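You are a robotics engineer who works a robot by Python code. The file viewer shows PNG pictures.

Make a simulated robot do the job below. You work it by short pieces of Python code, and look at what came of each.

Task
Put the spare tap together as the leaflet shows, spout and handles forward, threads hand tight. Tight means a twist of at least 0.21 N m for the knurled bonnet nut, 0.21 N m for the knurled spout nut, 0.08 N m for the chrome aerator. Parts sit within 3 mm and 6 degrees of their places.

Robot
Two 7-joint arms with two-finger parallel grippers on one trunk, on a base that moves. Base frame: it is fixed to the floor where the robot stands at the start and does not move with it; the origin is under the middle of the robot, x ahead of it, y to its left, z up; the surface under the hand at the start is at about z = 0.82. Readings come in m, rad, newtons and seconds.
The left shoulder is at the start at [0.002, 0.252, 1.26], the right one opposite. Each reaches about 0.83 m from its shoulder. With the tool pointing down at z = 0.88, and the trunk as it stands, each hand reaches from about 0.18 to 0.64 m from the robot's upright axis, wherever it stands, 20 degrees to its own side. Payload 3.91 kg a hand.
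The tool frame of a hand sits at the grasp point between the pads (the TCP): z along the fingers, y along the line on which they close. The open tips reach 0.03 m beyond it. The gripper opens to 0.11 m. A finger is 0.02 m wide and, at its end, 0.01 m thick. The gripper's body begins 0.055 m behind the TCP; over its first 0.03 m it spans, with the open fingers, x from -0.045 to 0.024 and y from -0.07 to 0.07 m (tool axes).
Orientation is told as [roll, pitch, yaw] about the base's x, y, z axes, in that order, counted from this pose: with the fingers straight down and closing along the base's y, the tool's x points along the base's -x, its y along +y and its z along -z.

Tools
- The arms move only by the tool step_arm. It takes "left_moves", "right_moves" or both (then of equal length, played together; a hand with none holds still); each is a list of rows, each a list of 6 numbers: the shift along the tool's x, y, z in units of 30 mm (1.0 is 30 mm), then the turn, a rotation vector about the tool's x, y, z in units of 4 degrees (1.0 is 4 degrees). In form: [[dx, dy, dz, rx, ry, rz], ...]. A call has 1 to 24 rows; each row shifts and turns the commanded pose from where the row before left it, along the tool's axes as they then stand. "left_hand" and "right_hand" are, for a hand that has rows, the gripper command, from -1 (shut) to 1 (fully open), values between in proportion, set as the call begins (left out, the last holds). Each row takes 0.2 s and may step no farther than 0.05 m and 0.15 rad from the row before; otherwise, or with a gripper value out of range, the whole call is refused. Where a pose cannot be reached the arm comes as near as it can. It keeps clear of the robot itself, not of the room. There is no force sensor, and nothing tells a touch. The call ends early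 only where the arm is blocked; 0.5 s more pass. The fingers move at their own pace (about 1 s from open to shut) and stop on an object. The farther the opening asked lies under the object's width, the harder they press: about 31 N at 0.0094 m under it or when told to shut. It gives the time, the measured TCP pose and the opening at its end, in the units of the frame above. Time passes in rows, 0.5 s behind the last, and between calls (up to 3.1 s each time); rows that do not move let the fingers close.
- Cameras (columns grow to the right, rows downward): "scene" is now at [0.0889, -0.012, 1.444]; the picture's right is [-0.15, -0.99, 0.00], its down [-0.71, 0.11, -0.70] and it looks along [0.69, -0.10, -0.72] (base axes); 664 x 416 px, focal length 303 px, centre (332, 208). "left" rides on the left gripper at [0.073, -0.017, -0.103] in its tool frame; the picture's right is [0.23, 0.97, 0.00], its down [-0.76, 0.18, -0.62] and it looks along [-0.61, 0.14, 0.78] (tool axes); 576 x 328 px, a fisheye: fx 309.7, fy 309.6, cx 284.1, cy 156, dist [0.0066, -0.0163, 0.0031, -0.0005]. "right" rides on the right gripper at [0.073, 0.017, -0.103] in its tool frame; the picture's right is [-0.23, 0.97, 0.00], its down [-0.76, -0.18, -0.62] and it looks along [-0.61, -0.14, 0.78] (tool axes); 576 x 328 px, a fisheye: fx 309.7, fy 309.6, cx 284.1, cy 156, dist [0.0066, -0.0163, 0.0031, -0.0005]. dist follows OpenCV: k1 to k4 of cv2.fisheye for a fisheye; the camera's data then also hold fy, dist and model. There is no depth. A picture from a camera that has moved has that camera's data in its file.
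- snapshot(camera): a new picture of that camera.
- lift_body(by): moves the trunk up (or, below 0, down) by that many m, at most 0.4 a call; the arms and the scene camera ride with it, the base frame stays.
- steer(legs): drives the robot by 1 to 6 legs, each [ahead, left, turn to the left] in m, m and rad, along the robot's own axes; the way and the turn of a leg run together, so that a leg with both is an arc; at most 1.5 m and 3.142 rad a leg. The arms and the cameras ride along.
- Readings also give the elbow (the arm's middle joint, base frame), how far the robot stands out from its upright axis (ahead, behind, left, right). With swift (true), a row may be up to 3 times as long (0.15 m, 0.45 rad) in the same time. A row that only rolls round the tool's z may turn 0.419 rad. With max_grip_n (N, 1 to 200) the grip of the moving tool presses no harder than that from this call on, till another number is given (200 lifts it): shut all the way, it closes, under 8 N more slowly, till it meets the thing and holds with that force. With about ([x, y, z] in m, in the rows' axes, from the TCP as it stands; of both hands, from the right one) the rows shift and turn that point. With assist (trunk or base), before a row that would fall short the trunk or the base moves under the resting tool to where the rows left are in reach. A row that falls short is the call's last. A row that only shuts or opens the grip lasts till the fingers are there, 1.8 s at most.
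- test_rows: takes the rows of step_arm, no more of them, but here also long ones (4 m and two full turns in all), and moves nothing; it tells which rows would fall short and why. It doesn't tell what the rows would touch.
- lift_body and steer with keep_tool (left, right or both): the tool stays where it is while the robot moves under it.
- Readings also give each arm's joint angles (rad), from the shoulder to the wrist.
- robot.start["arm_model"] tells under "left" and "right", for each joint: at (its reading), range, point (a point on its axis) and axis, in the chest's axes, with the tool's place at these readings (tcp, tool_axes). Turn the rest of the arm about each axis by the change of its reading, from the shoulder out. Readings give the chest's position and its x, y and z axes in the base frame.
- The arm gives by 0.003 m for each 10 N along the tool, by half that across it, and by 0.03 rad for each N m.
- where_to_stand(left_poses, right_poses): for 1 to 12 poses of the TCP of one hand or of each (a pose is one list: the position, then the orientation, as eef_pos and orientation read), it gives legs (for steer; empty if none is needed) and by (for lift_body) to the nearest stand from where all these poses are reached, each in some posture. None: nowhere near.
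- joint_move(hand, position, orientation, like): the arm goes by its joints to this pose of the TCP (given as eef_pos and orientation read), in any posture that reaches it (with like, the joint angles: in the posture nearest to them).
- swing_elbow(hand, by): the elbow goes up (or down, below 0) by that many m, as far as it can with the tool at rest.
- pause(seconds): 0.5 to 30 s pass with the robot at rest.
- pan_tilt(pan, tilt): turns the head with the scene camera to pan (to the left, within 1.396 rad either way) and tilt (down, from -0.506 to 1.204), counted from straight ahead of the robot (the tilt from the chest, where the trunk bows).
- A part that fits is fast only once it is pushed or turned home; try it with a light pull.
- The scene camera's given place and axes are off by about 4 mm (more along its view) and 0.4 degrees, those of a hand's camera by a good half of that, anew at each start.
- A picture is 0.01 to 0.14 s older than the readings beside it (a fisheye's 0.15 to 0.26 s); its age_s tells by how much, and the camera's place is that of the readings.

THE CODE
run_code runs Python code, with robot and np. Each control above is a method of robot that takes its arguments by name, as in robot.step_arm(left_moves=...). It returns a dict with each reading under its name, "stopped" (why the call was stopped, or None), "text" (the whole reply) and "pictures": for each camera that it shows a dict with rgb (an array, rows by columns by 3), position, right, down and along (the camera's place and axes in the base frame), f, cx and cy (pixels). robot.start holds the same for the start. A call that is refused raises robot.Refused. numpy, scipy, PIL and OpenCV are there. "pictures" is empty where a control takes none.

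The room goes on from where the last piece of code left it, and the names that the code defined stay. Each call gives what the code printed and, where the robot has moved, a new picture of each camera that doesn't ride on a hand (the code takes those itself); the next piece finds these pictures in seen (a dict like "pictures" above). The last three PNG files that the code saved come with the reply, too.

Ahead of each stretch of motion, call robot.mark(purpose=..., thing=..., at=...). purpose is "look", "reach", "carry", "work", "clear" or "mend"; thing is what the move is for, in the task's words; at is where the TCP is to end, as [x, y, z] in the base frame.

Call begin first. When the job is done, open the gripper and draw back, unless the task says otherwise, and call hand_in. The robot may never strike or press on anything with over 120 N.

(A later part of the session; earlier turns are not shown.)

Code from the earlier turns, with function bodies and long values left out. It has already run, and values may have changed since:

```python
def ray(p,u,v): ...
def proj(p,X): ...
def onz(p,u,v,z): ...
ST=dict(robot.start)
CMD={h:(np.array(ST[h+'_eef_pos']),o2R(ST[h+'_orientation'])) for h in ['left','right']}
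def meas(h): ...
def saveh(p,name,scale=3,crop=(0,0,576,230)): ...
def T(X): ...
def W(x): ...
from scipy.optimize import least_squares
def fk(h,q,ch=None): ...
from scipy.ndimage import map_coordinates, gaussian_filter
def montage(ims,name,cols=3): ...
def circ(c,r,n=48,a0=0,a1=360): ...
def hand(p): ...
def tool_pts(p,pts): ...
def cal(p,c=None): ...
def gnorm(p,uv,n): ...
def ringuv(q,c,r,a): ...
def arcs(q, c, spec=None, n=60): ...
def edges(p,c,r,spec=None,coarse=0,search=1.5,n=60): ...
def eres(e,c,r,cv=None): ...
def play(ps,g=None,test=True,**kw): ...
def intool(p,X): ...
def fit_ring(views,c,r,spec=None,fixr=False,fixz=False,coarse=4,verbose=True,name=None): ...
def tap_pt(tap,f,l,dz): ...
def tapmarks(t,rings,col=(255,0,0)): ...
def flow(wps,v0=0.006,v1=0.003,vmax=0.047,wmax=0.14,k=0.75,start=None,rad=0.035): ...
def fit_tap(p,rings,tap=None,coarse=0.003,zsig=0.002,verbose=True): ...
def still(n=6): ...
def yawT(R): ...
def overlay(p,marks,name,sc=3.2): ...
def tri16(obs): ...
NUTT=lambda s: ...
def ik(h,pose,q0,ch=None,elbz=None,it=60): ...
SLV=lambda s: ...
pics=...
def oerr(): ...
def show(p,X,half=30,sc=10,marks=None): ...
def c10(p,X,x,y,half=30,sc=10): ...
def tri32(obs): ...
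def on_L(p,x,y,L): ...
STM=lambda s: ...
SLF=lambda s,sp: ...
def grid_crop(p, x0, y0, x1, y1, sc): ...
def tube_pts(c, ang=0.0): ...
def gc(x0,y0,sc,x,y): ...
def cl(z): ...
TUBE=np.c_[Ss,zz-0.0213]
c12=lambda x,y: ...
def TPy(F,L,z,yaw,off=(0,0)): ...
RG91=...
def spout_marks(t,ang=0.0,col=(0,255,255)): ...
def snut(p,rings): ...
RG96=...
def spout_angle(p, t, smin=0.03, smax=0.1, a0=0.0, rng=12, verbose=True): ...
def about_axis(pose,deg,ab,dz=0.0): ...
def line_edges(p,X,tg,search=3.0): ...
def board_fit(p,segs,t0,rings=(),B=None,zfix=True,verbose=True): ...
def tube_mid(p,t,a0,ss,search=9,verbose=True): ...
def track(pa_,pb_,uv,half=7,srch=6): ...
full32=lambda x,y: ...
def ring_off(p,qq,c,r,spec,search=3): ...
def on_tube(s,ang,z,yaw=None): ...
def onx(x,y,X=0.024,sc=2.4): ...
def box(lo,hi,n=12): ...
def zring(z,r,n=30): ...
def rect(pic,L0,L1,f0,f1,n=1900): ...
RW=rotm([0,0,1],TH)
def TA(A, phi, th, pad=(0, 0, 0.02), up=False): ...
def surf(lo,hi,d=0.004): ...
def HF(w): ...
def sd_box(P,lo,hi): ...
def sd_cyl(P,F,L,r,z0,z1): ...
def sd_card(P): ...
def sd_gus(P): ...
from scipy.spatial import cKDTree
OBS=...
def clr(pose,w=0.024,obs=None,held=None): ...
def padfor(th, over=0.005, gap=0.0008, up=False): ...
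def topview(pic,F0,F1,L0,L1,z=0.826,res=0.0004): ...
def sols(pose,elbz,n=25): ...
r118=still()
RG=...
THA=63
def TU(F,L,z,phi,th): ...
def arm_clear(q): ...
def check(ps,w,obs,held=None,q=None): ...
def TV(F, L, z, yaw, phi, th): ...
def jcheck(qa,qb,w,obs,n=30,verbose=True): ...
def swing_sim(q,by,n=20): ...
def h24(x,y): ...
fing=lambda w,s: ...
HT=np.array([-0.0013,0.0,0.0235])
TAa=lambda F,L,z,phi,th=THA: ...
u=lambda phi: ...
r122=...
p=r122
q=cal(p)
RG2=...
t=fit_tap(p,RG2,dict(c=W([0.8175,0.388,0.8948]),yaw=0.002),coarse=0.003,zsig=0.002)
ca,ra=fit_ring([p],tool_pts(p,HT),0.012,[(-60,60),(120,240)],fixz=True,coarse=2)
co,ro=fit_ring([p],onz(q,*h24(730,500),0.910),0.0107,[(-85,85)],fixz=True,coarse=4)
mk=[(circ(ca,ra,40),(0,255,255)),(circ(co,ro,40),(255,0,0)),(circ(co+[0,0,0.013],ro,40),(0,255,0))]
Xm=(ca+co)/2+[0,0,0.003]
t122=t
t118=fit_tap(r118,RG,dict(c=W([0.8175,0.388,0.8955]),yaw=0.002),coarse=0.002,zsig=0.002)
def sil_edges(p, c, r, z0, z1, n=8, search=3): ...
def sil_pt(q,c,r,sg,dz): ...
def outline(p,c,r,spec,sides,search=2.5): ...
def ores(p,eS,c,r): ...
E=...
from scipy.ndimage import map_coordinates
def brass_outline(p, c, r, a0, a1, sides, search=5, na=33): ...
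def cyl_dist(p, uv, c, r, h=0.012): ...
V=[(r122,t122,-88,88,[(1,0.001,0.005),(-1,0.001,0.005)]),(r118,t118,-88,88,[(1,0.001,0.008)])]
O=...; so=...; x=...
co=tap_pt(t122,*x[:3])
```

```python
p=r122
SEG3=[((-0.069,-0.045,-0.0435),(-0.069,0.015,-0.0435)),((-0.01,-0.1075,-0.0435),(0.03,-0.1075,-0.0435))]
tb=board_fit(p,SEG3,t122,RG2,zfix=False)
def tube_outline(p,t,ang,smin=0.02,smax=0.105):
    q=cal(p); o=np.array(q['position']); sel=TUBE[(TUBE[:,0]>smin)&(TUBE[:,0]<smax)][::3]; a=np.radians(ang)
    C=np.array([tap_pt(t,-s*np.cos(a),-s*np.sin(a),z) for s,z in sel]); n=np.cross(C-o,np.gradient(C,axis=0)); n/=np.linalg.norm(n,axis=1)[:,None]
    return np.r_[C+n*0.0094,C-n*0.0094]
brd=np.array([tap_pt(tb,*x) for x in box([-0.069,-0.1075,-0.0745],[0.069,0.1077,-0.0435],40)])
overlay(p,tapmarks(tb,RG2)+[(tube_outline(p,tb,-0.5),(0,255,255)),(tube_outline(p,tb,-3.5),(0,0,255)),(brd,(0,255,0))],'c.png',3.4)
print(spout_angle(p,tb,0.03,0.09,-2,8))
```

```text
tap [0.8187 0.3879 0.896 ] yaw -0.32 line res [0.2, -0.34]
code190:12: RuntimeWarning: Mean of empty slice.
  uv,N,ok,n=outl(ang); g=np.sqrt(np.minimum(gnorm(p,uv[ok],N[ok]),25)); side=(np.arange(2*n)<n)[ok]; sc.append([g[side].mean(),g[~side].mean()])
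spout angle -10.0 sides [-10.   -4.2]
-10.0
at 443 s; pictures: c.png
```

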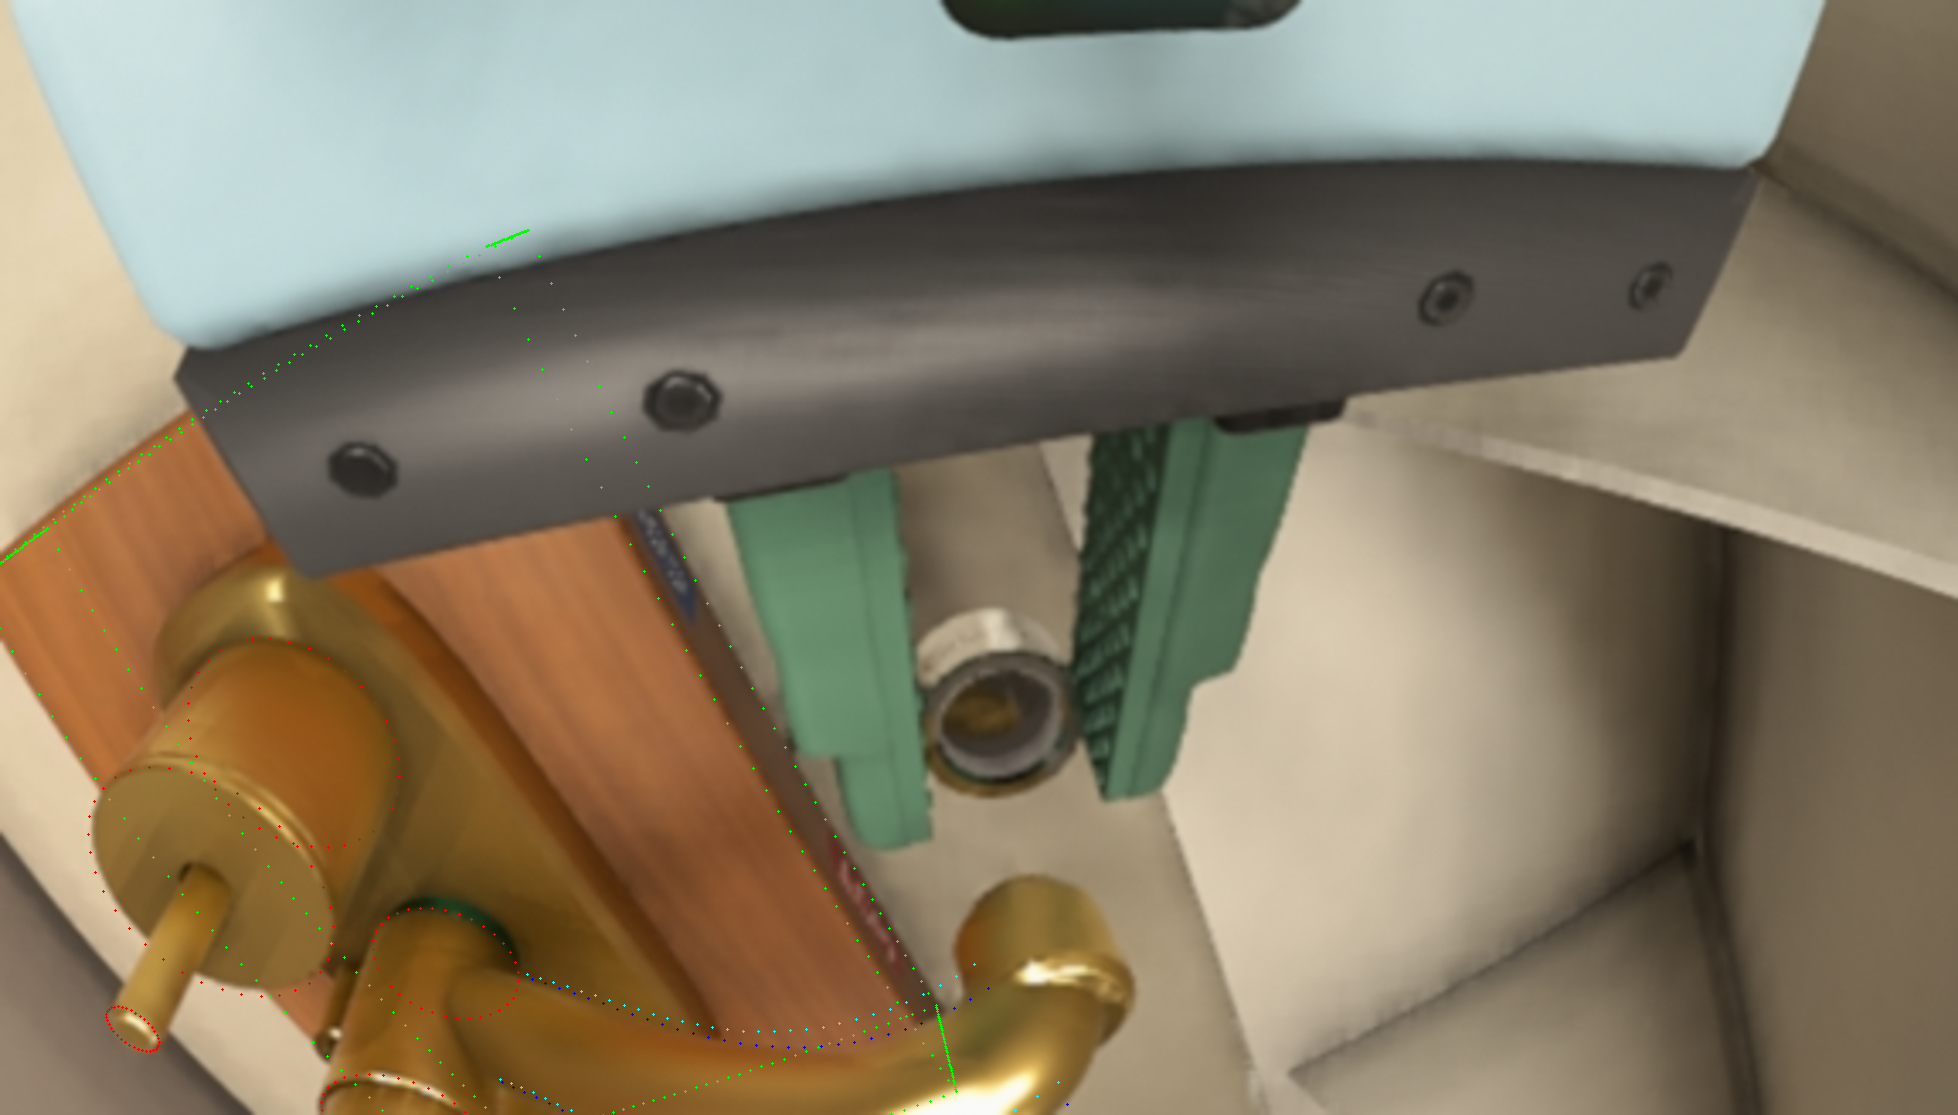

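```python
T0=dict(c=W([0.8175,0.388,0.8955]),yaw=0.002)
TF={'r118':t118,'r122':t122}
for k,rg in (('r110',RG),('r96',RG96),('r111',RG91),('r112',RG91),('r93',RG91),('r91',RG91)):
    print(k,np.round(T(hand(pics[k])[0]),4),round(yawT(hand(pics[k])[1])),end=' '); TF[k]=fit_tap(pics[k],rg,T0,coarse=0.002,zsig=0.002)
ims=[]; OL={}
for k,t_ in TF.items():
    p_=pics[k]; best=None
    for ang in np.arange(-8,4,0.5):
        c_=tap_pt(t_,-0.108*np.cos(np.radians(ang)),-0.108*np.sin(np.radians(ang)),0.018); a_=arcs(cal(p_),c_,[(-80,80)],40); uv,nn=ringuv(cal(p_),c_,0.0102,a_)
        sc=np.sqrt(gnorm(p_,uv,nn)).mean()
        if best is None or sc>best[0]: best=(sc,ang,c_)
    print(k,best[1]); OL[k]=best
    ims.append(show(p_,best[2],30,8,[(circ(best[2],0.0102,40),(255,0,0)),(circ(best[2]+[0,0,0.011],0.0102,40),(0,255,0))]))
montage(ims,'b.png',4)
```

```text
r110 [0.8185 0.3871 0.9485] -58 tap T [0.8172 0.3887 0.898 ] yaw 0.15 rms [(0.54, 32), (0.62, 21), (0.73, 17), (0.66, 15)]
r96 [0.8187 0.3866 0.949 ] 112 tap T [0.8199 0.3858 0.8961] yaw 0.18 rms [(0.53, 28), (0.86, 13), (0.61, 18), (0.96, 15)]
r111 [0.8154 0.3854 0.9486] -101 tap T [0.8179 0.3872 0.8956] yaw 0.14 rms [(0.3, 41), (0.48, 15), (0.33, 21), (0.52, 14), (0.41, 21)]
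r112 [0.8186 0.3888 0.9497] -101 tap T [0.8192 0.389  0.8966] yaw 0.14 rms [(0.27, 41), (0.52, 15), (0.42, 22), (0.53, 15), (0.47, 21)]
r93 [0.8174 0.3872 0.948 ] -101 tap T [0.8182 0.3874 0.8951] yaw 0.12 rms [(0.27, 41), (0.52, 15), (0.41, 22), (0.76, 16), (0.3, 21)]
r91 [0.8187 0.3886 0.951 ] -100 tap T [0.8195 0.3884 0.8969] yaw 0.12 rms [(0.31, 41), (0.64, 16), (0.33, 22), (0.84, 16), (0.28, 21)]
r118 -2.0
r122 -1.5
r110 -0.5
r96 1.0
r111 -0.5
r112 -5.0
r93 -1.0
r91 -1.0
at 443 s; pictures: b.png
```

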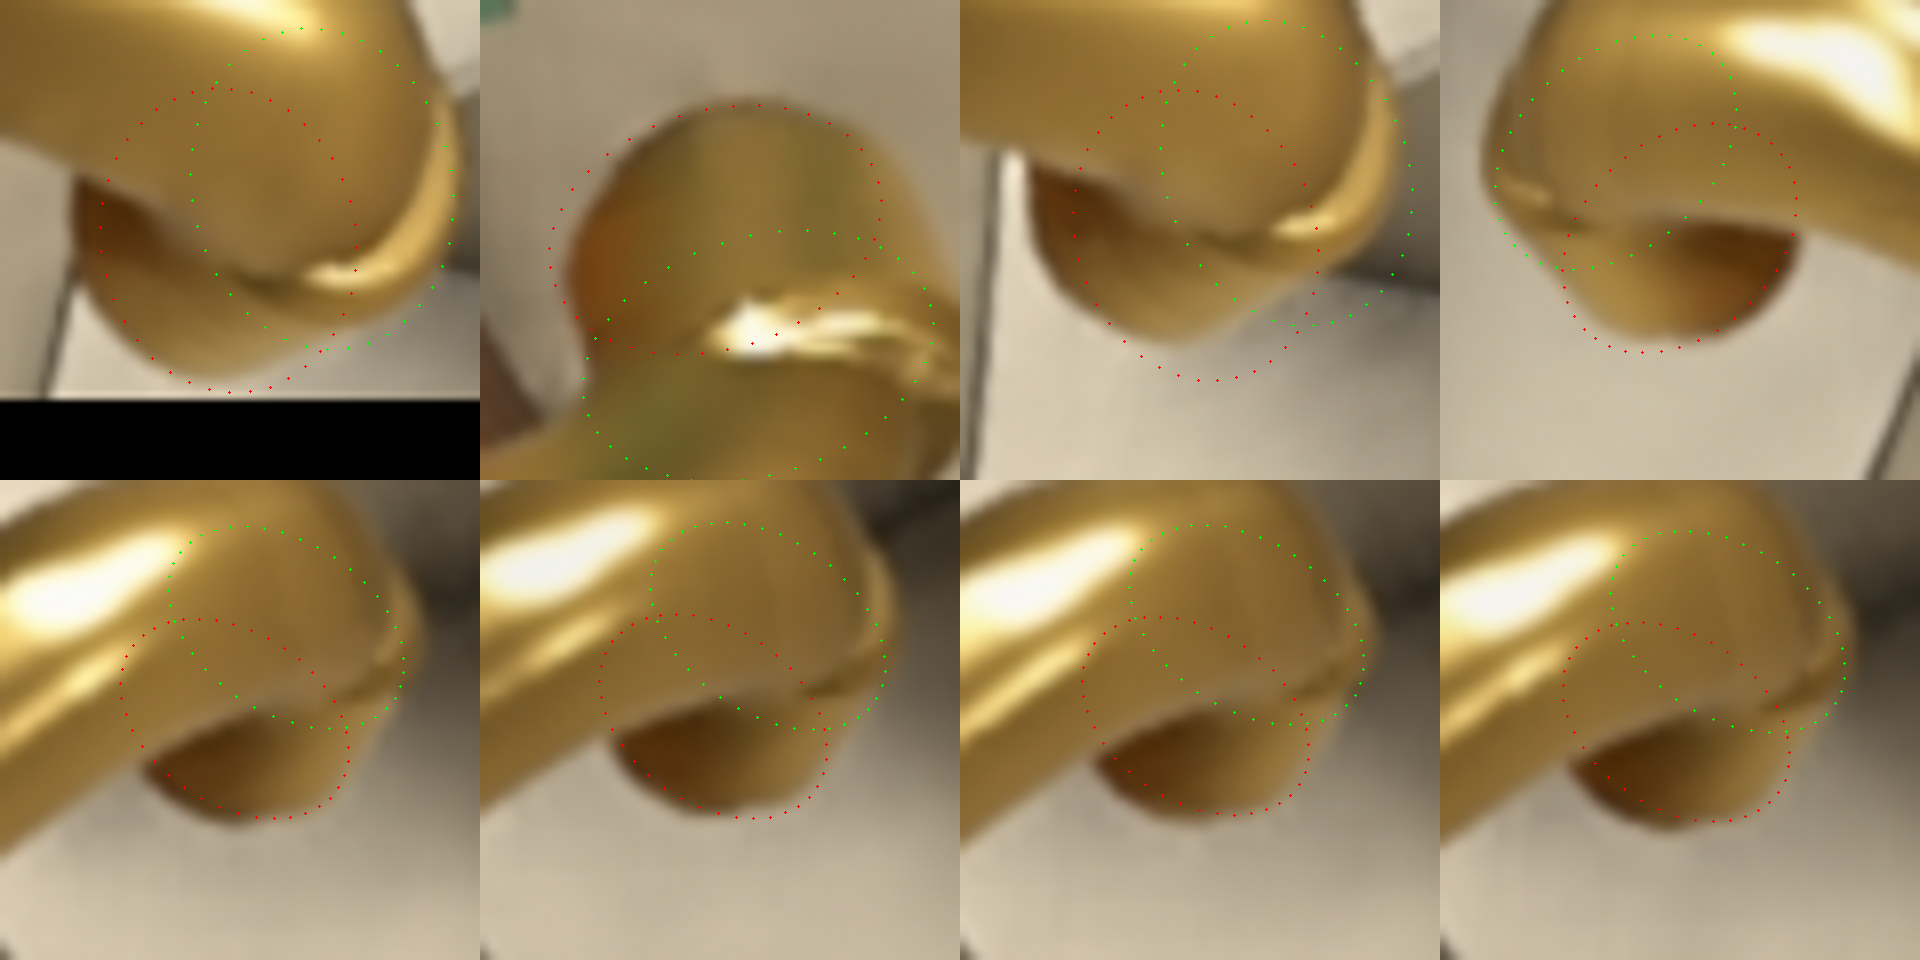

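```python
SP={'r118':(-88,88,[(1,0.001,0.007)]),'r122':(-88,88,[(1,0.001,0.004),(-1,0.001,0.005)]),'r110':(-88,88,[(1,0.001,0.007)]),'r96':(-88,45,[(-1,0.001,0.007)]),'r111':(-25,88,[(1,0.001,0.007)]),'r112':(-25,88,[(1,0.001,0.007)]),'r93':(-25,88,[(1,0.001,0.007)]),'r91':(-25,88,[(1,0.001,0.007)])}
KS=list(SP); ang0={'r118':-0.4,'r122':-2.0,'r110':2,'r96':0.5,'r111':-0.8,'r112':-5,'r93':-1.2,'r91':-1.2}
cen=lambda k,s_,a_,dz,off=0:tap_pt(TF[k],-s_*np.cos(np.radians(a_)),-s_*np.sin(np.radians(a_)),dz)+off
st0={'r122':(0.110,0.017)}
O={k:brass_outline(pics[k],cen(k,st0.get(k,(0.1085,0.016))[0],ang0[k],st0.get(k,(0.1085,0.016))[1]),0.0106,*SP[k],search=4) for k in KS}
def model_res(y,two=True):
    s_,z1,r1,z2,r2=y[:5]; out=[]
    for i,k in enumerate(KS):
        a_=y[5+4*i]*1000; off=y[6+4*i:9+4*i]
        d=cyl_dist(pics[k],O[k],cen(k,s_,a_,z1,off),r1)
        if two: d=np.minimum(d,cyl_dist(pics[k],O[k],cen(k,s_,a_,z2,off),r2,0.008))
        out+=[d/0.0004,off/0.0008*0.3]
    return np.concatenate(out)
for two,init in((False,[0.1085,0.016,0.0106,0.011,0.008]),(True,[0.1085,0.018,0.0106,0.012,0.0082])):
    y=np.r_[init,np.concatenate([[ang0[k]/1000,0,0,0] for k in KS])]
    so=least_squares(model_res,y,args=(two,),x_scale=0.001,loss='soft_l1',f_scale=0.3,max_nfev=25); y=so.x
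    print(two,np.round(y[:5],5),'cost',round(so.cost,2)); print({k:(round(y[5+4*i]*1000,1),np.round(y[6+4*i:9+4*i]@RW*1000,1).tolist()) for i,k in enumerate(KS)})
YO=y
ims=[]
for i,k in enumerate(KS):
    c1=cen(k,y[0],y[5+4*i]*1000,y[1],y[6+4*i:9+4*i]); c2=c1+[0,0,y[3]-y[1]]
    ims.append(show(pics[k],c1,30,8,[(circ(c1,y[2],40),(255,0,0)),(circ(c2,y[4],40),(0,255,0)),(np.array([onz(cal(pics[k]),*uv,0.9) for uv in O[k]]),(0,0,255))]))
montage(ims,'b.png',4)
```

```text
False [0.0822 0.0482 0.0083 0.011  0.008 ] cost 39.79
{'r118': (np.float64(-12.9), [-9.1, -1.4, 0.1]), 'r122': (np.float64(9.4), [-30.0, -6.3, -6.5]), 'r110': (np.float64(-9.4), [-6.1, -0.9, -1.7]), 'r96': (np.float64(11.7), [-0.4, -0.1, 1.0]), 'r111': (np.float64(-9.6), [4.6, 0.7, 0.3]), 'r112': (np.float64(-14.5), [3.7, 0.4, 0.4]), 'r93': (np.float64(-10.2), [5.4, 0.9, 0.3]), 'r91': (np.float64(-10.4), [4.7, 0.7, 0.1])}
True [0.1036 0.0223 0.01   0.018  0.0075] cost 16.58
{'r118': (np.float64(-3.0), [0.4, 0.0, 0.7]), 'r122': (np.float64(0.9), [-6.0, -1.1, 3.2]), 'r110': (np.float64(0.3), [0.2, 0.0, -1.9]), 'r96': (np.float64(1.9), [0.5, 0.0, 1.3]), 'r111': (np.float64(-1.4), [-0.1, 0.0, -0.2]), 'r112': (np.float64(-5.8), [0.0, 0.0, 0.5]), 'r93': (np.float64(-1.6), [0.1, 0.0, -0.8]), 'r91': (np.float64(-1.6), [0.1, 0.0, -1.0])}
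at 443 s; pictures: b.png
```

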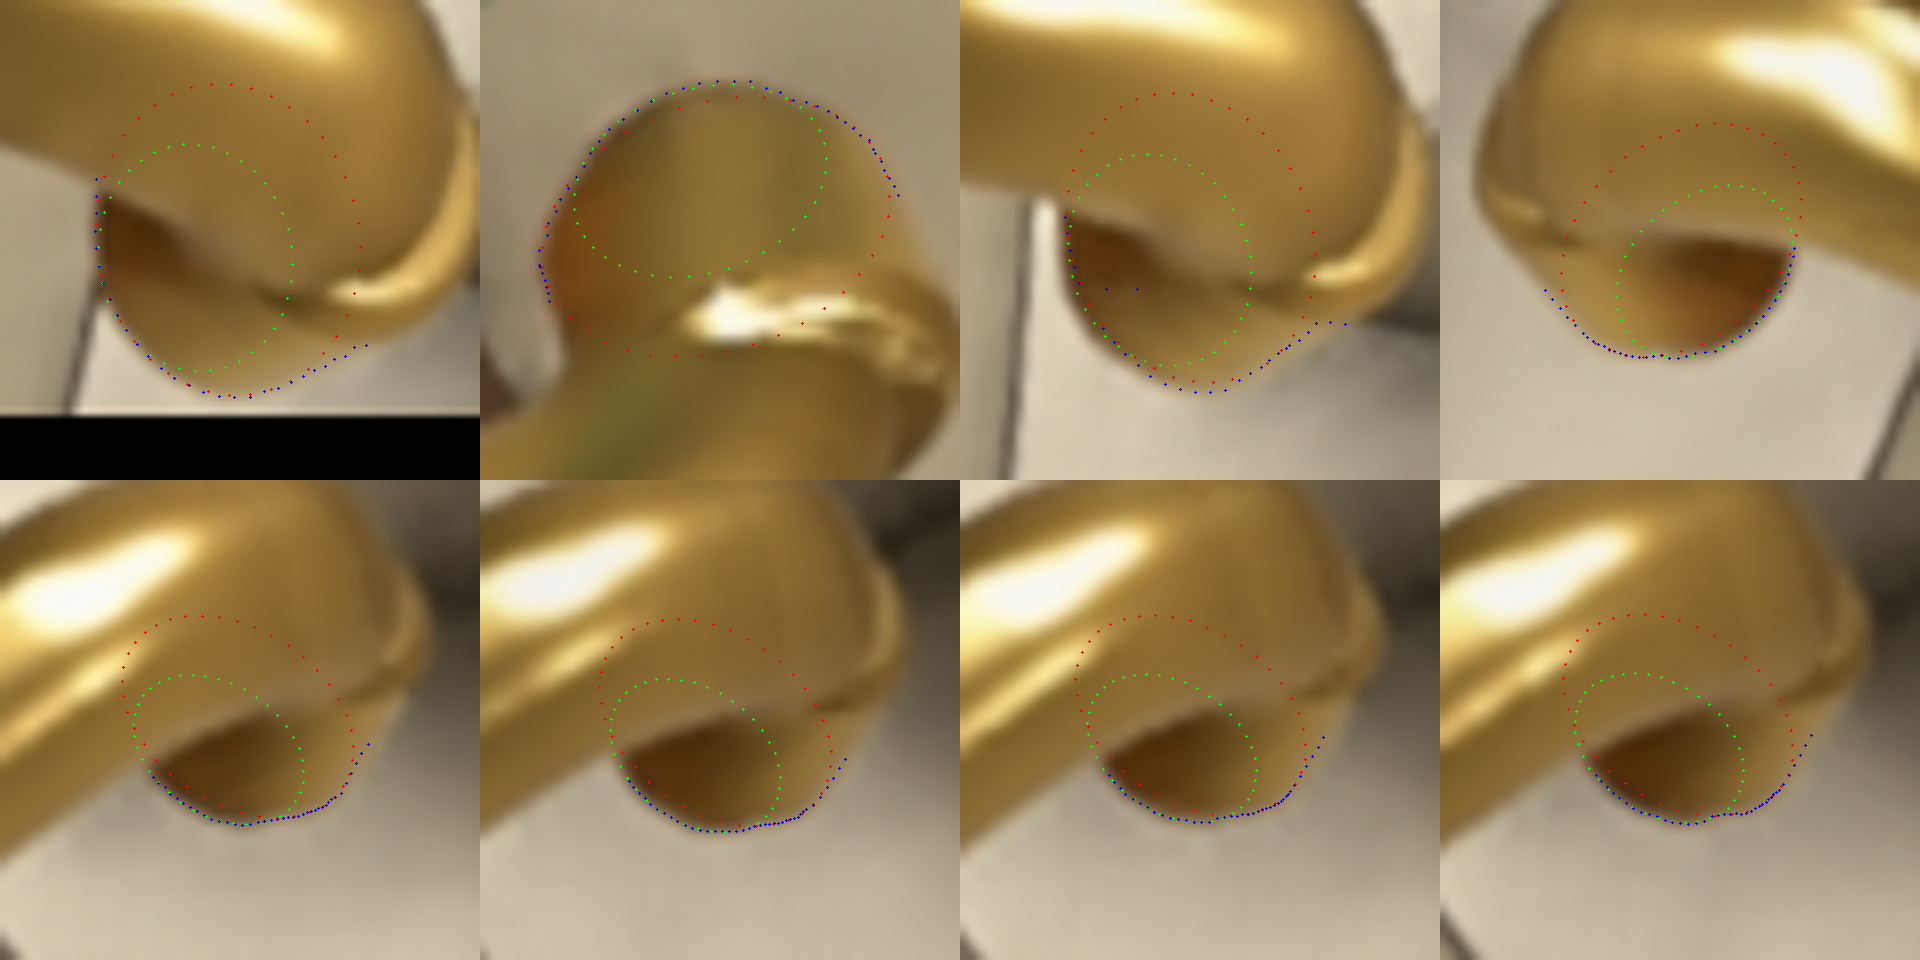

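```python
for i,k in enumerate(KS):
    c1=cen(k,y[0],y[5+4*i]*1000,y[1],y[6+4*i:9+4*i]); d=np.minimum(cyl_dist(pics[k],O[k],c1,y[2]),cyl_dist(pics[k],O[k],c1+[0,0,y[3]-y[1]],y[4],0.008)); O[k]=O[k][np.abs(d)<0.0006]
def model_res2(y,tie):
    s_,z1,r1,z2,r2=y[:5]; out=[]
    for i,k in enumerate(KS):
        a_=y[5+4*i]*1000; off=y[6+4*i:9+4*i]
        d=np.minimum(cyl_dist(pics[k],O[k],cen(k,s_,a_,z1,off),r1),cyl_dist(pics[k],O[k],cen(k,s_,a_,z2,off),r2,0.008))
        out+=[d/0.0005,off/0.001]
    out.append([(y[5]-y[9])*1000/tie]); return np.concatenate(out)
for tie in(100,0.2):
    y=np.r_[[0.1085,0.018,0.0106,0.0135,0.008],np.concatenate([[ang0[k]/1000,0,0,0] for k in KS])]
    so=least_squares(model_res2,y,args=(tie,),x_scale=0.001,max_nfev=30); y=so.x
    print(tie,np.round(y[:5],5),'cost',round(so.cost,2)); print({k:(float(round(y[5+4*i]*1000,1)),np.round(y[6+4*i:9+4*i]@RW*1000,1).tolist()) for i,k in enumerate(KS)})
    c1=cen('r122',y[0],y[9]*1000,y[1],y[10:13]); print('  collar foot in r122',np.round(T(c1),4),intool(r122,c1))
```

```text
100 [0.1077 0.0173 0.0106 0.0131 0.008 ] cost 17.21
{'r118': (-1.3, [1.1, -0.0, -0.5]), 'r122': (-2.3, [-1.3, 0.1, 0.8]), 'r110': (1.6, [1.6, 0.0, -1.2]), 'r96': (0.1, [-0.4, -0.0, 0.3]), 'r111': (-0.1, [-0.4, -0.0, 0.3]), 'r112': (-4.3, [-0.6, 0.0, 0.5]), 'r93': (-0.4, [-0.1, 0.0, -0.1]), 'r91': (-0.4, [0.1, -0.0, -0.2])}
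  collar foot in r122 [0.7113 0.3931 0.9124] [0.0233 0.0018 0.0406]
0.2 [0.1074 0.0178 0.0105 0.0136 0.008 ] cost 17.49
{'r118': (-1.7, [1.1, -0.3, -0.4]), 'r122': (-1.7, [-1.8, 0.4, 1.0]), 'r110': (1.5, [1.5, 0.0, -1.2]), 'r96': (0.3, [-0.3, -0.0, 0.3]), 'r111': (-0.2, [-0.3, 0.0, 0.2]), 'r112': (-4.5, [-0.5, 0.0, 0.5]), 'r93': (-0.5, [0.0, -0.0, -0.1]), 'r91': (-0.5, [0.2, -0.0, -0.3])}
  collar foot in r122 [0.7112 0.3924 0.9132] [0.0237 0.0019 0.0396]
at 443 s; pictures: none, as the robot has not moved
```

```python
HT=np.array([-0.0016,0.0,0.0229]); dcol=np.array([0.0235,0.0018,0.040])-HT
Rm=hand(r122)[1]; dW=Rm@dcol; print(T(dW))
a_now=T(CMD['right'][0]+CMD['right'][1]@HT); COL=a_now+T(dW); print('collar foot (command frame)',COL)
TAa=lambda F,L,z,phi,th=THA:TA([F,L,z],phi,th,HT,True)
PH0=254
ps=flow([TAa(*(COL[:2]+0.004*u(PH0)),COL[2]-0.0105,PH0+0.3),TAa(*COL[:2],COL[2]-0.0085,PH0)],v0=0.006,v1=0.003); ps+=[ps[-1]]
out=check(ps,0.0231,{k:OBS[k] for k in('card','gusset','tap')})
r=play(ps); r123=still(); pics['r123']=r123; print(oerr()); saveh(r123,'a.png',2.4,(0,0,576,260))
p=r123; c1=tool_pts(p,HT)+[0,0,0.0085]
montage([show(p,c1,50,9,[(circ(tool_pts(p,HT),0.012,40),(0,255,255)),(circ(c1,0.0106,40),(255,0,0)),(circ(c1-[0,0,0.0042],0.008,40),(0,255,0))]),show(p,c1,50,9)],'b.png')
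```

```text
[0.0081 0.0254 0.0147]
collar foot (command frame) [0.7112 0.3919 0.9127]
end q [-0.23  1.16 -0.19  1.92  0.4  -0.15 -2.52] elb [ 0.582 -0.063  1.123] min clear 0.071 at row 3 max j2 1.18 min margin [0.8  1.38 2.37 0.58 2.47 1.86 0.48] err 0.0
{'card': (0.0187, 3), 'gusset': (0.0154, 3), 'tap': (0.0437, 0)}
arm: card 0.012 lowest 0.956 wall 0.239 max dq [0.07 0.01 0.04 0.   0.   0.04 0.  ]
t 444.4 T [0.7056 0.3723 0.9152] w 0.023 q [-0.24  1.17 -0.19  1.92  0.39 -0.14 -2.51] elbT [ 0.581 -0.065  1.121]
(array([ 0.0054,  0.0044, -0.0012]), array([ 0.0045,  0.0052, -0.0018]), array([-0.0002, -0.0009, -0.0008]), array([ 0.0004, -0.0015,  0.0014]))
at 445 s; pictures: scene, a.png, b.png
```

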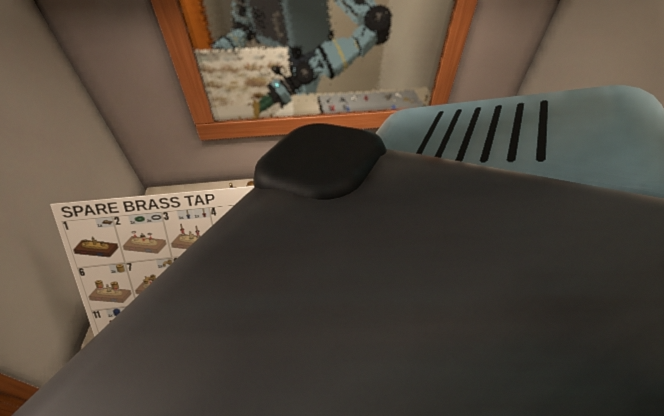

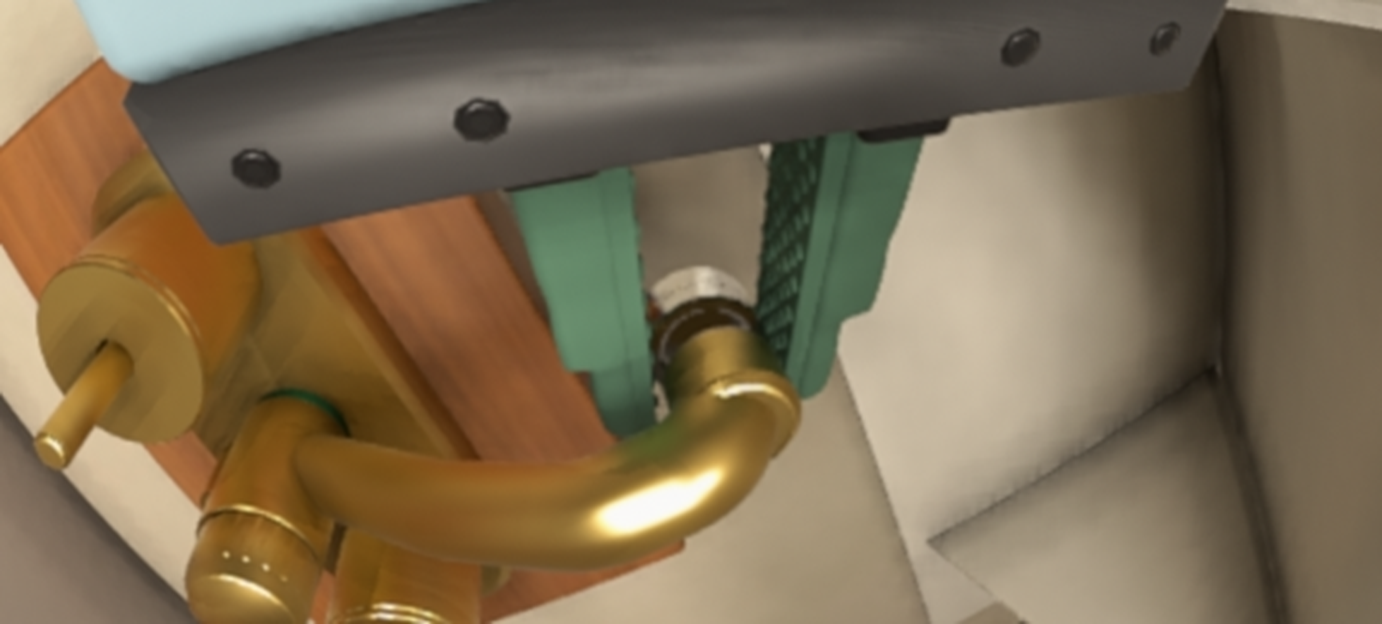

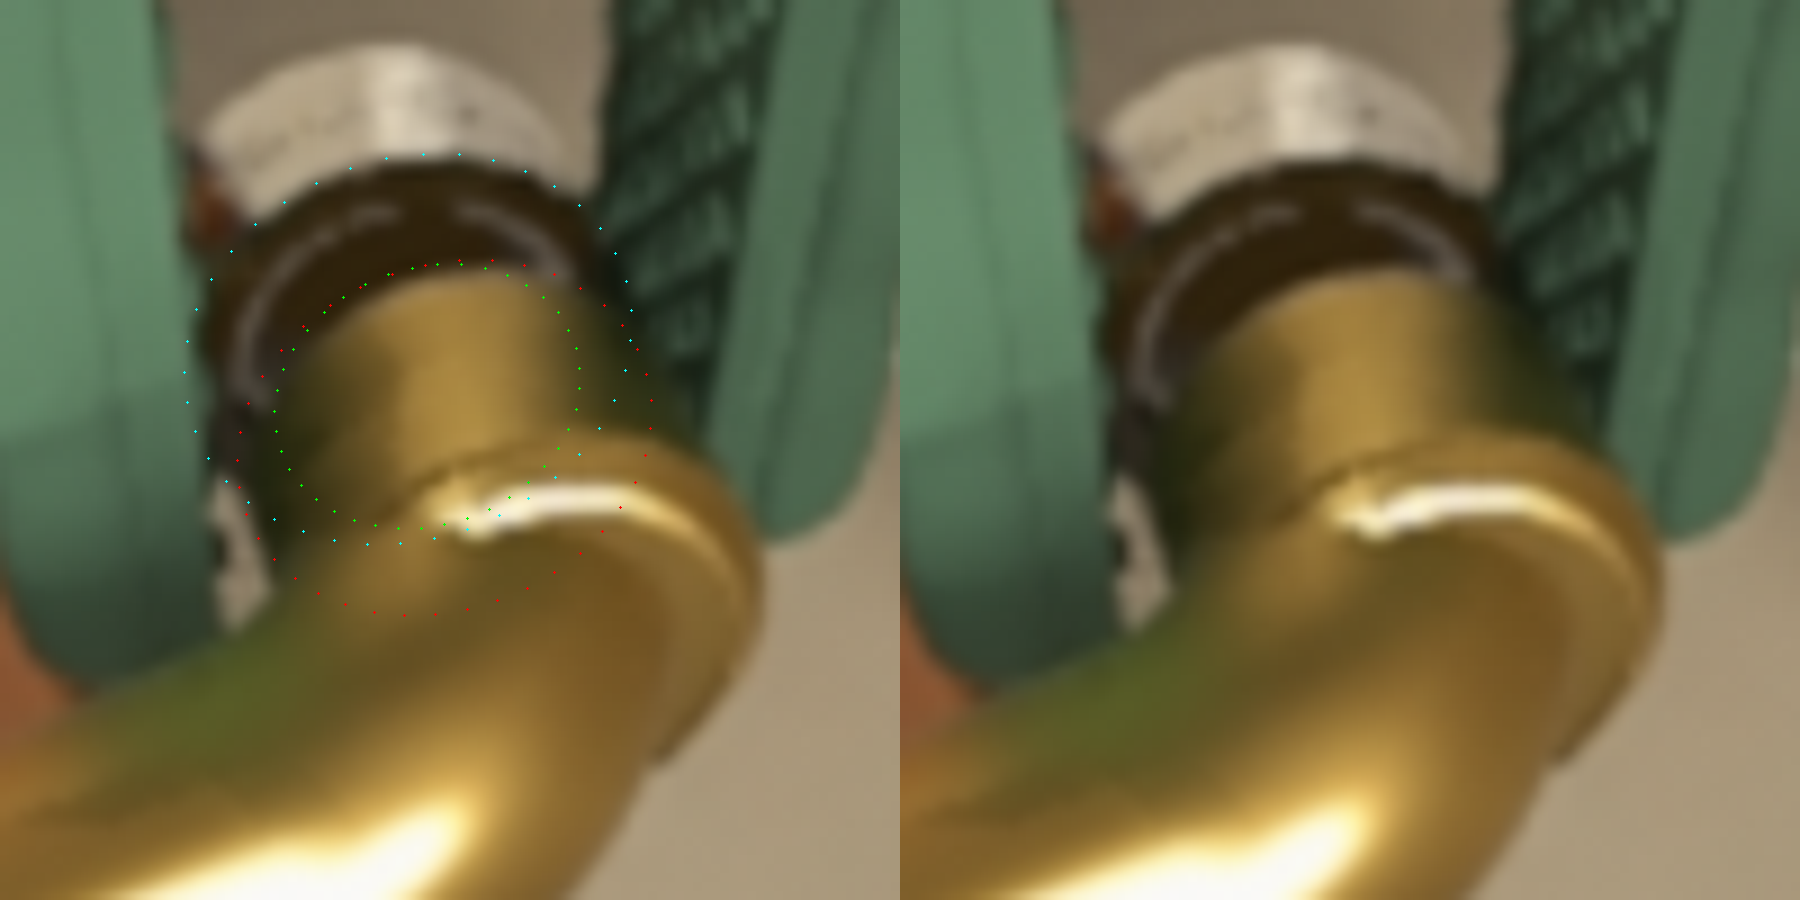

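```python
def collar_in(p,c0,spec=[(-70,75)],verbose=True):
    c,r=fit_ring([p],c0,0.0106,spec,fixr=True,fixz=True,coarse=2,verbose=False); return c
def aer_in(p,c0=None,r=0.01185,spec=[(-50,55)]):
    c,r=fit_ring([p],tool_pts(p,HT) if c0 is None else c0,r,spec,fixr=True,fixz=True,coarse=2,verbose=False); return c
p=r123; ca=aer_in(p); cc=collar_in(p,c1); print('aerator',intool(p,ca),'collar',intool(p,cc),'offset',np.round(T(cc-ca)*1000,2))
ca2=aer_in(r122); print('aerator in r122, same method',intool(r122,ca2))
t123=fit_tap(p,RG2,dict(c=W([0.8185,0.388,0.895]),yaw=0.002),coarse=0.003,zsig=0.002)
t122b=fit_tap(r122,RG2,dict(c=W([0.8185,0.388,0.895]),yaw=0.002),coarse=0.003,zsig=0.002)
print('collar in tap frame',np.round(T(cc-t123['c']),4), np.round(T(tool_pts(r122,[0.0235,0.0018,0.040])-t122b['c']),4))
print('angle',spout_angle(p,t123,0.03,0.095,-2,8))
montage([show(p,c1,40,11,[(circ(ca,0.01185,40),(0,255,255)),(circ(ca,0.009,40),(0,255,0)),(circ(cc,0.0106,40),(255,0,0))])],'b.png')
```

```text
aerator [-0.0016  0.      0.0229] collar [ 0.0063 -0.0007  0.0197] offset [-0.5   0.88  8.5 ]
aerator in r122, same method [-0.0017  0.0001  0.0227]
tap T [0.8194 0.3878 0.8944] yaw 0.06 rms [(0.31, 38), (0.68, 22), (0.79, 8), (0.74, 8), (0.31, 20)]
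tap T [0.8203 0.389  0.8943] yaw 0.1 rms [(0.41, 31), (0.5, 23), (0.36, 17), (0.56, 11), (0.34, 20)]
collar in tap frame [-0.1086  0.0039  0.0167] [-0.1091  0.0037  0.0185]
spout angle -3.6 sides [-0.  -3.2]
angle -3.6000000000000227
at 445 s; pictures: b.png
```

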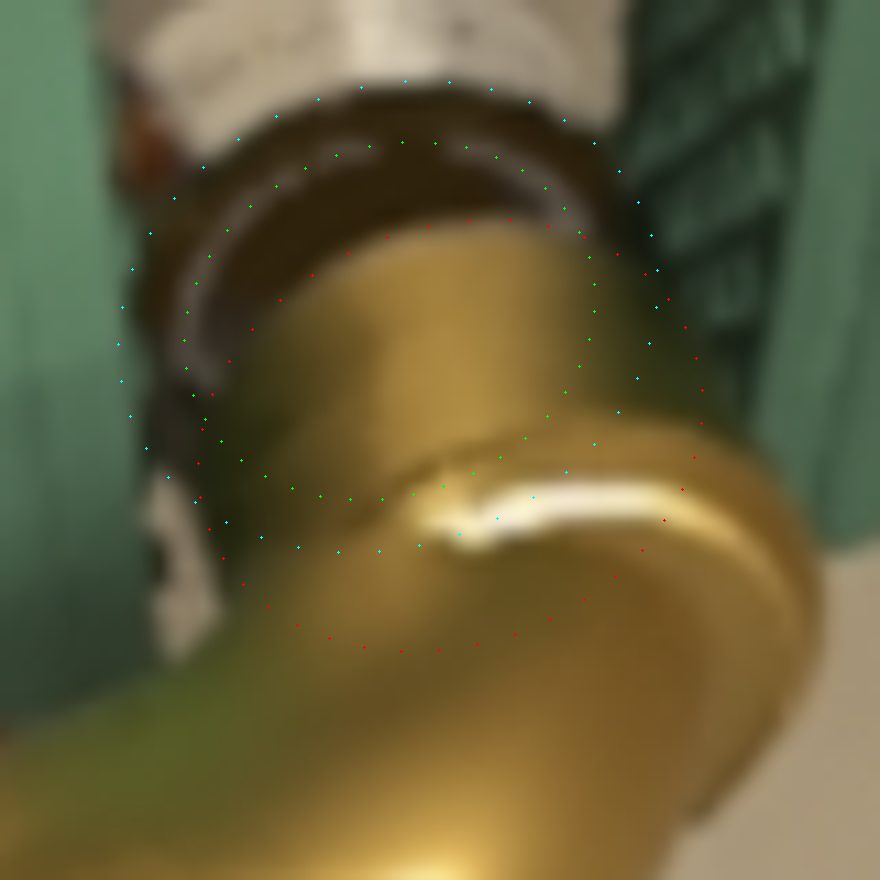

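```python
def shiftT(d,base=None):
    p_,R_=base or CMD['right']; return (p_+RW@np.asarray(d,float),R_)
B0=CMD['right']; dx,dy=-0.0004,0.0004
ps=[shiftT([dx,dy,0.002],B0),shiftT([dx,dy,0.0038],B0)]
for i,(a_,z_) in enumerate(zip(np.linspace(0,2*np.pi,5)[:4],(0.0044,0.0049,0.0053,0.0057))): ps.append(shiftT([dx+0.0005*np.cos(a_),dy+0.0005*np.sin(a_),z_],B0))
ps.append(shiftT([dx,dy,0.0062],B0))
r=play(ps); r124=still(); pics['r124']=r124; print(oerr(),ST['right_width'])
def state(p,gap,name='b.png'):
    ca=aer_in(p); cc=collar_in(p,ca+[0,0,gap]); t_=fit_tap(p,RG2,dict(c=W([0.8185,0.388,0.895]),yaw=0.002),coarse=0.003,zsig=0.002,verbose=False)
    print('aerator in tool',intool(p,ca),'collar-aerator',np.round(T(cc-ca)*1000,2),'aerator in tap frame',np.round(T(ca-t_['c']),4),'tap',np.round(T(t_['c']),4))
    montage([show(p,ca,40,10,[(circ(ca,0.01185,40),(0,255,255)),(circ(cc,0.0106,40),(255,0,0))]),show(p,ca,40,10)],name); return ca,cc,t_
_=state(r124,0.003)
```

```text
t 446.7 T [0.7054 0.373  0.9225] w 0.023 q [-0.26  1.18 -0.17  1.94  0.39 -0.15 -2.5 ] elbT [ 0.585 -0.066  1.128]
(array([0.0017, 0.0044, 0.0002]), array([ 0.0031,  0.0027, -0.002 ]), array([ 0.0001, -0.0004,  0.0003]), array([-0.0005, -0.0012,  0.0022])) 0.023
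aerator in tool [-0.0016  0.0001  0.0229] collar-aerator [-0.25 -0.8   3.  ] aerator in tap frame [-0.1089  0.0036  0.0158] tap [0.8202 0.3872 0.8936]
at 447 s; pictures: scene, b.png
```

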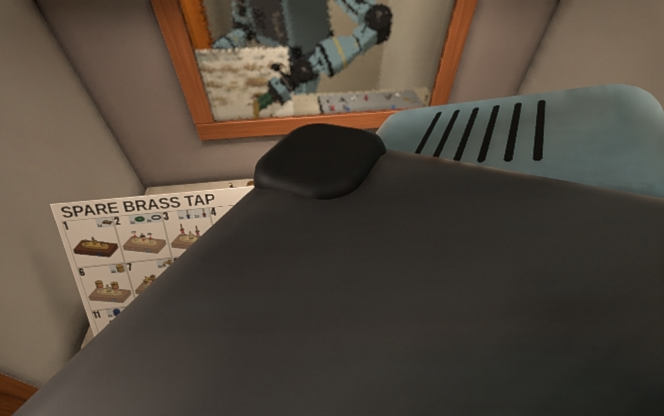

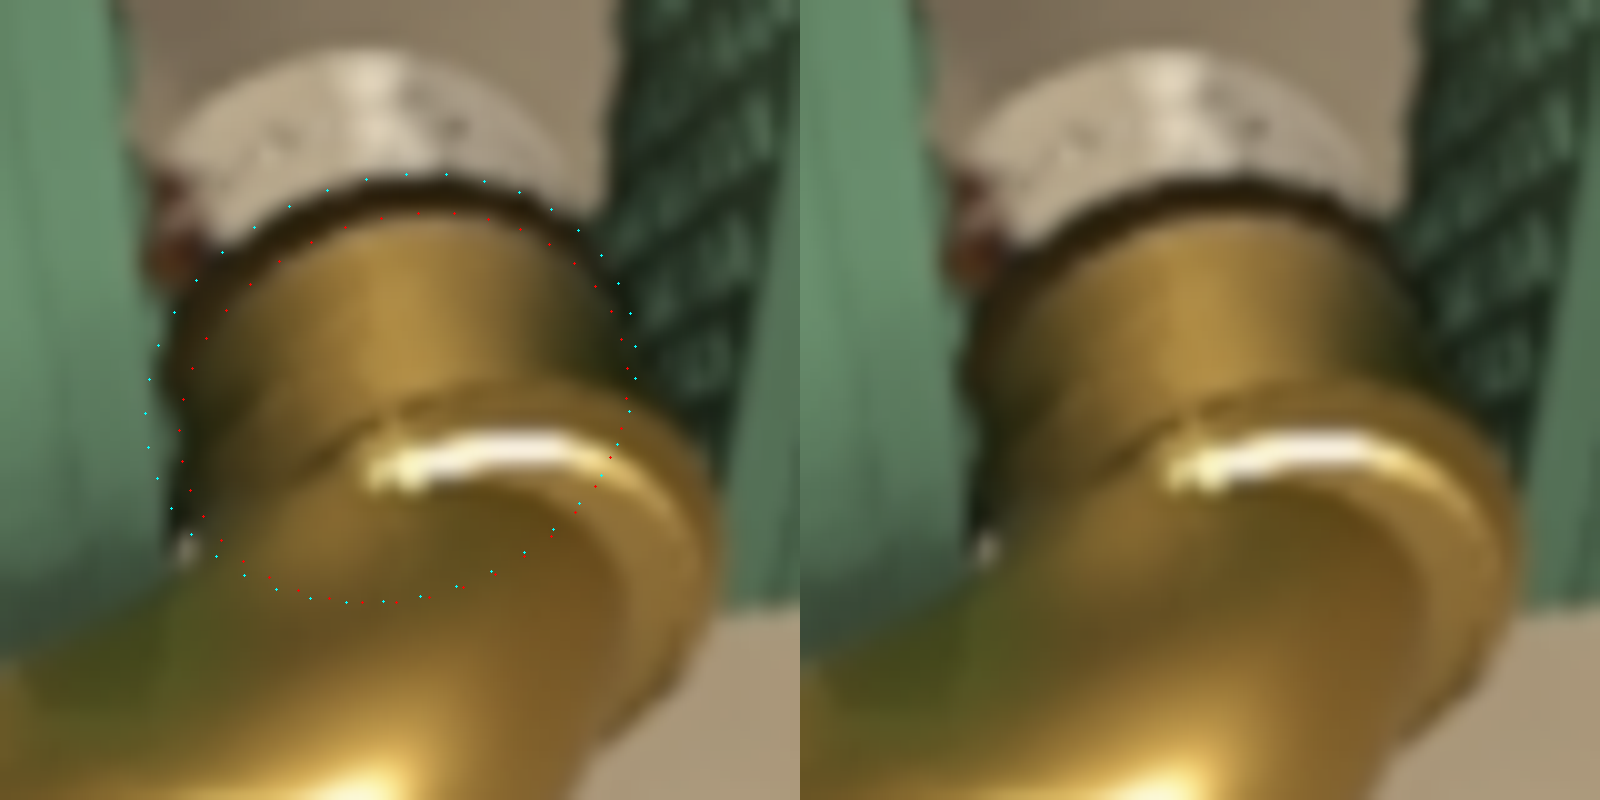

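```python
def dev():
    a,b=meas('right')[0],fk('right',ST['right_joint angles'])[0]; return np.round(T((a+b)/2-CMD['right'][0])*1000,1)
print('before',dev())
B0=CMD['right']; ps=[shiftT([0,-0.0002,z_],B0) for z_ in(0.0008,0.0015,0.002)]
r=play(ps); print(dev()); r125=still(); pics['r125']=r125; print(oerr(),dev(),ST['right_width'])
_=state(r125,0.002)
```

```text
before [-0.2 -0.8  1.2]
t 448.1 T [0.7054 0.373  0.9227] w 0.023 q [-0.26  1.18 -0.16  1.95  0.39 -0.16 -2.49] elbT [ 0.583 -0.066  1.131]
[-0.  -0.6 -0.6]
(array([ 0.0033, -0.0025,  0.0029]), array([ 0.0023, -0.0041,  0.0024]), array([ 0.0002, -0.0002, -0.0014]), array([ 0.0002, -0.0004,  0.0002])) [ 0.2 -0.3 -0.6] 0.023
aerator in tool [-0.0016  0.0002  0.0229] collar-aerator [-0.25 -0.21  2.  ] aerator in tap frame [-0.1086  0.0035  0.0162] tap [0.8201 0.3886 0.8943]
at 449 s; pictures: scene, b.png
```

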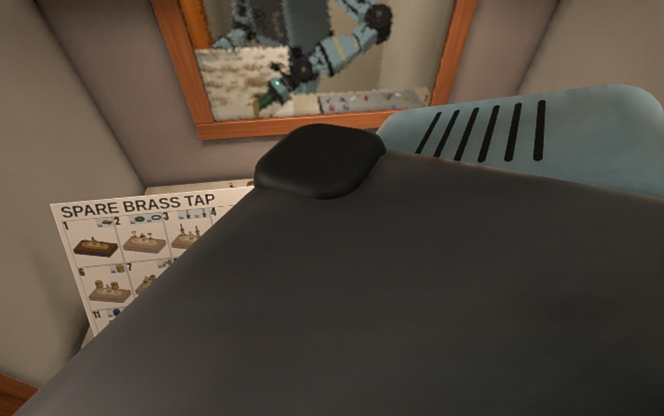

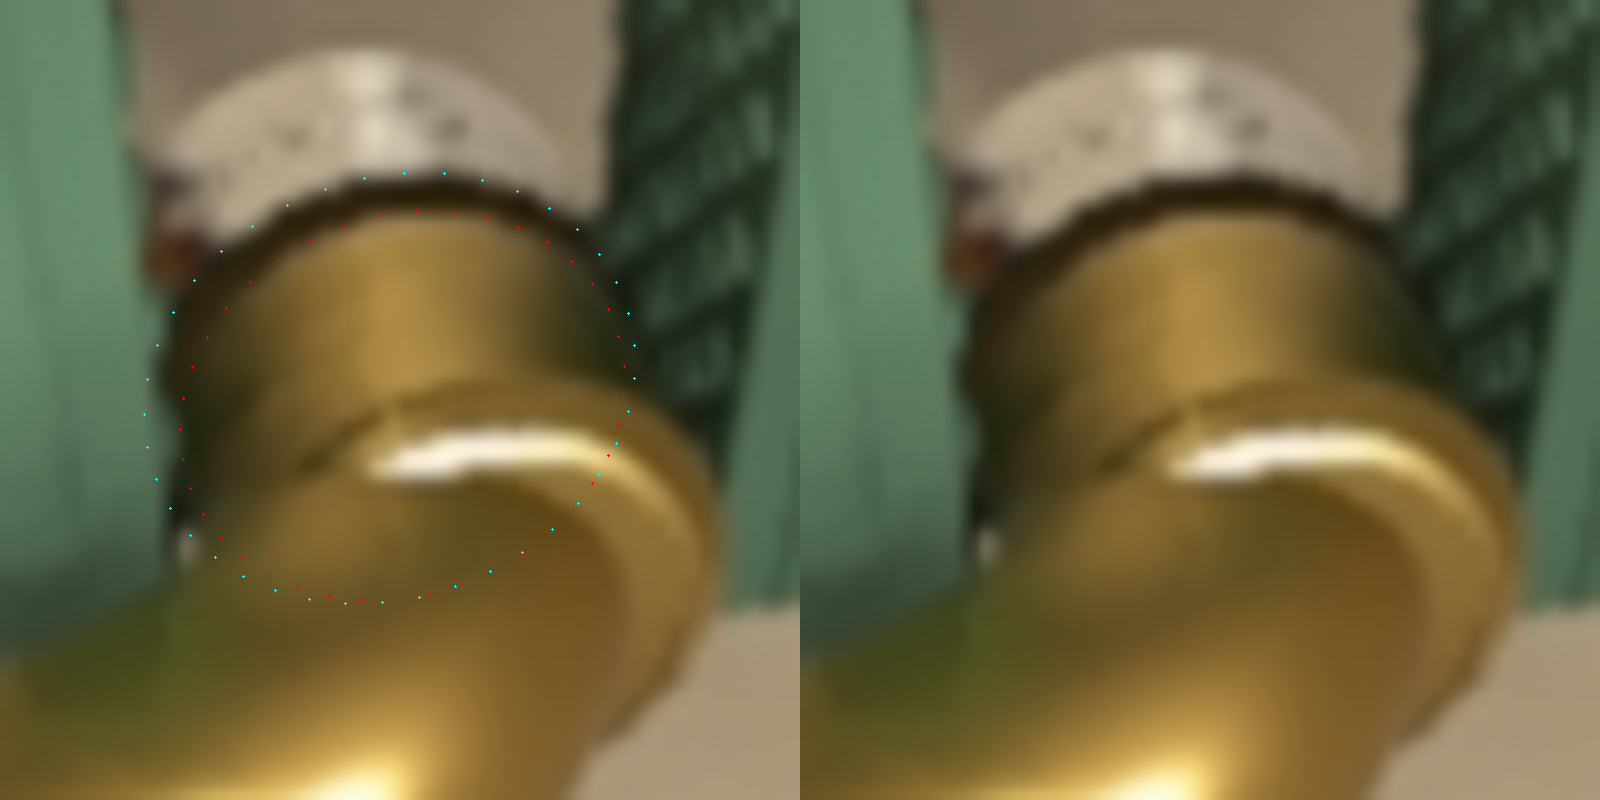

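```python
p=r125; ca,cc,t125=_
AX=T(CMD['right'][0]+CMD['right'][1]@HT); print('axis (command frame)',AX)
def tube_outline2(p,t,ang,lift,ds=0.0):
    q=cal(p); o=np.array(q['position']); sel=TUBE[(TUBE[:,0]>0.02)][::3]; a=np.radians(ang)
    C=np.array([tap_pt(t,-s*np.cos(a),-s*np.sin(a),z+lift*s/0.11) for s,z in sel]); n=np.cross(C-o,np.gradient(C,axis=0)); n/=np.linalg.norm(n,axis=1)[:,None]
    return np.r_[C+n*0.0093,C-n*0.0093]
overlay(p,[(tube_outline2(p,t125,-1.9,0.003),(0,255,255))],'c.png',3.2)
# tube relative to the aerator's top at first contact: collar foot 1.7 mm above it
a_=np.radians(-1.9); ZT=AX[2]-0.002
TUB2=np.c_[AX[0]+(0.1085-TUBE[:,0])*np.cos(a_),AX[1]+(0.1085-TUBE[:,0])*np.sin(a_),ZT+0.0017-0.0178+TUBE[:,1]+0.003*TUBE[:,0]/0.11]
TUBT2=cKDTree(TUB2[TUBE[:,0]<0.1035]); OBS['tube']=lambda P:TUBT2.query(P)[0]-0.0094
for f in range(254,292,3): print(f,clr(TAa(AX[0],AX[1],ZT,f),0.023,{k:OBS[k] for k in('tube','tap','card')}))
```

```text
axis (command frame) [0.7108 0.3921 0.9124]
254 {'tube': -0.0002, 'tap': 0.0516, 'card': 0.0165}
257 {'tube': -0.0004, 'tap': 0.0515, 'card': 0.0235}
260 {'tube': -0.0007, 'tap': 0.0504, 'card': 0.0305}
263 {'tube': -0.0009, 'tap': 0.0467, 'card': 0.0347}
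266 {'tube': -0.0011, 'tap': 0.0435, 'card': 0.0391}
269 {'tube': -0.0013, 'tap': 0.0407, 'card': 0.0436}
272 {'tube': -0.0016, 'tap': 0.0355, 'card': 0.0483}
275 {'tube': -0.0018, 'tap': 0.0305, 'card': 0.053}
278 {'tube': -0.0022, 'tap': 0.0253, 'card': 0.0579}
281 {'tube': -0.0028, 'tap': 0.0202, 'card': 0.0629}
284 {'tube': -0.0034, 'tap': 0.0151, 'card': 0.068}
287 {'tube': -0.0046, 'tap': 0.0102, 'card': 0.0731}
290 {'tube': -0.0059, 'tap': 0.0053, 'card': 0.0765}
at 449 s; pictures: c.png
```

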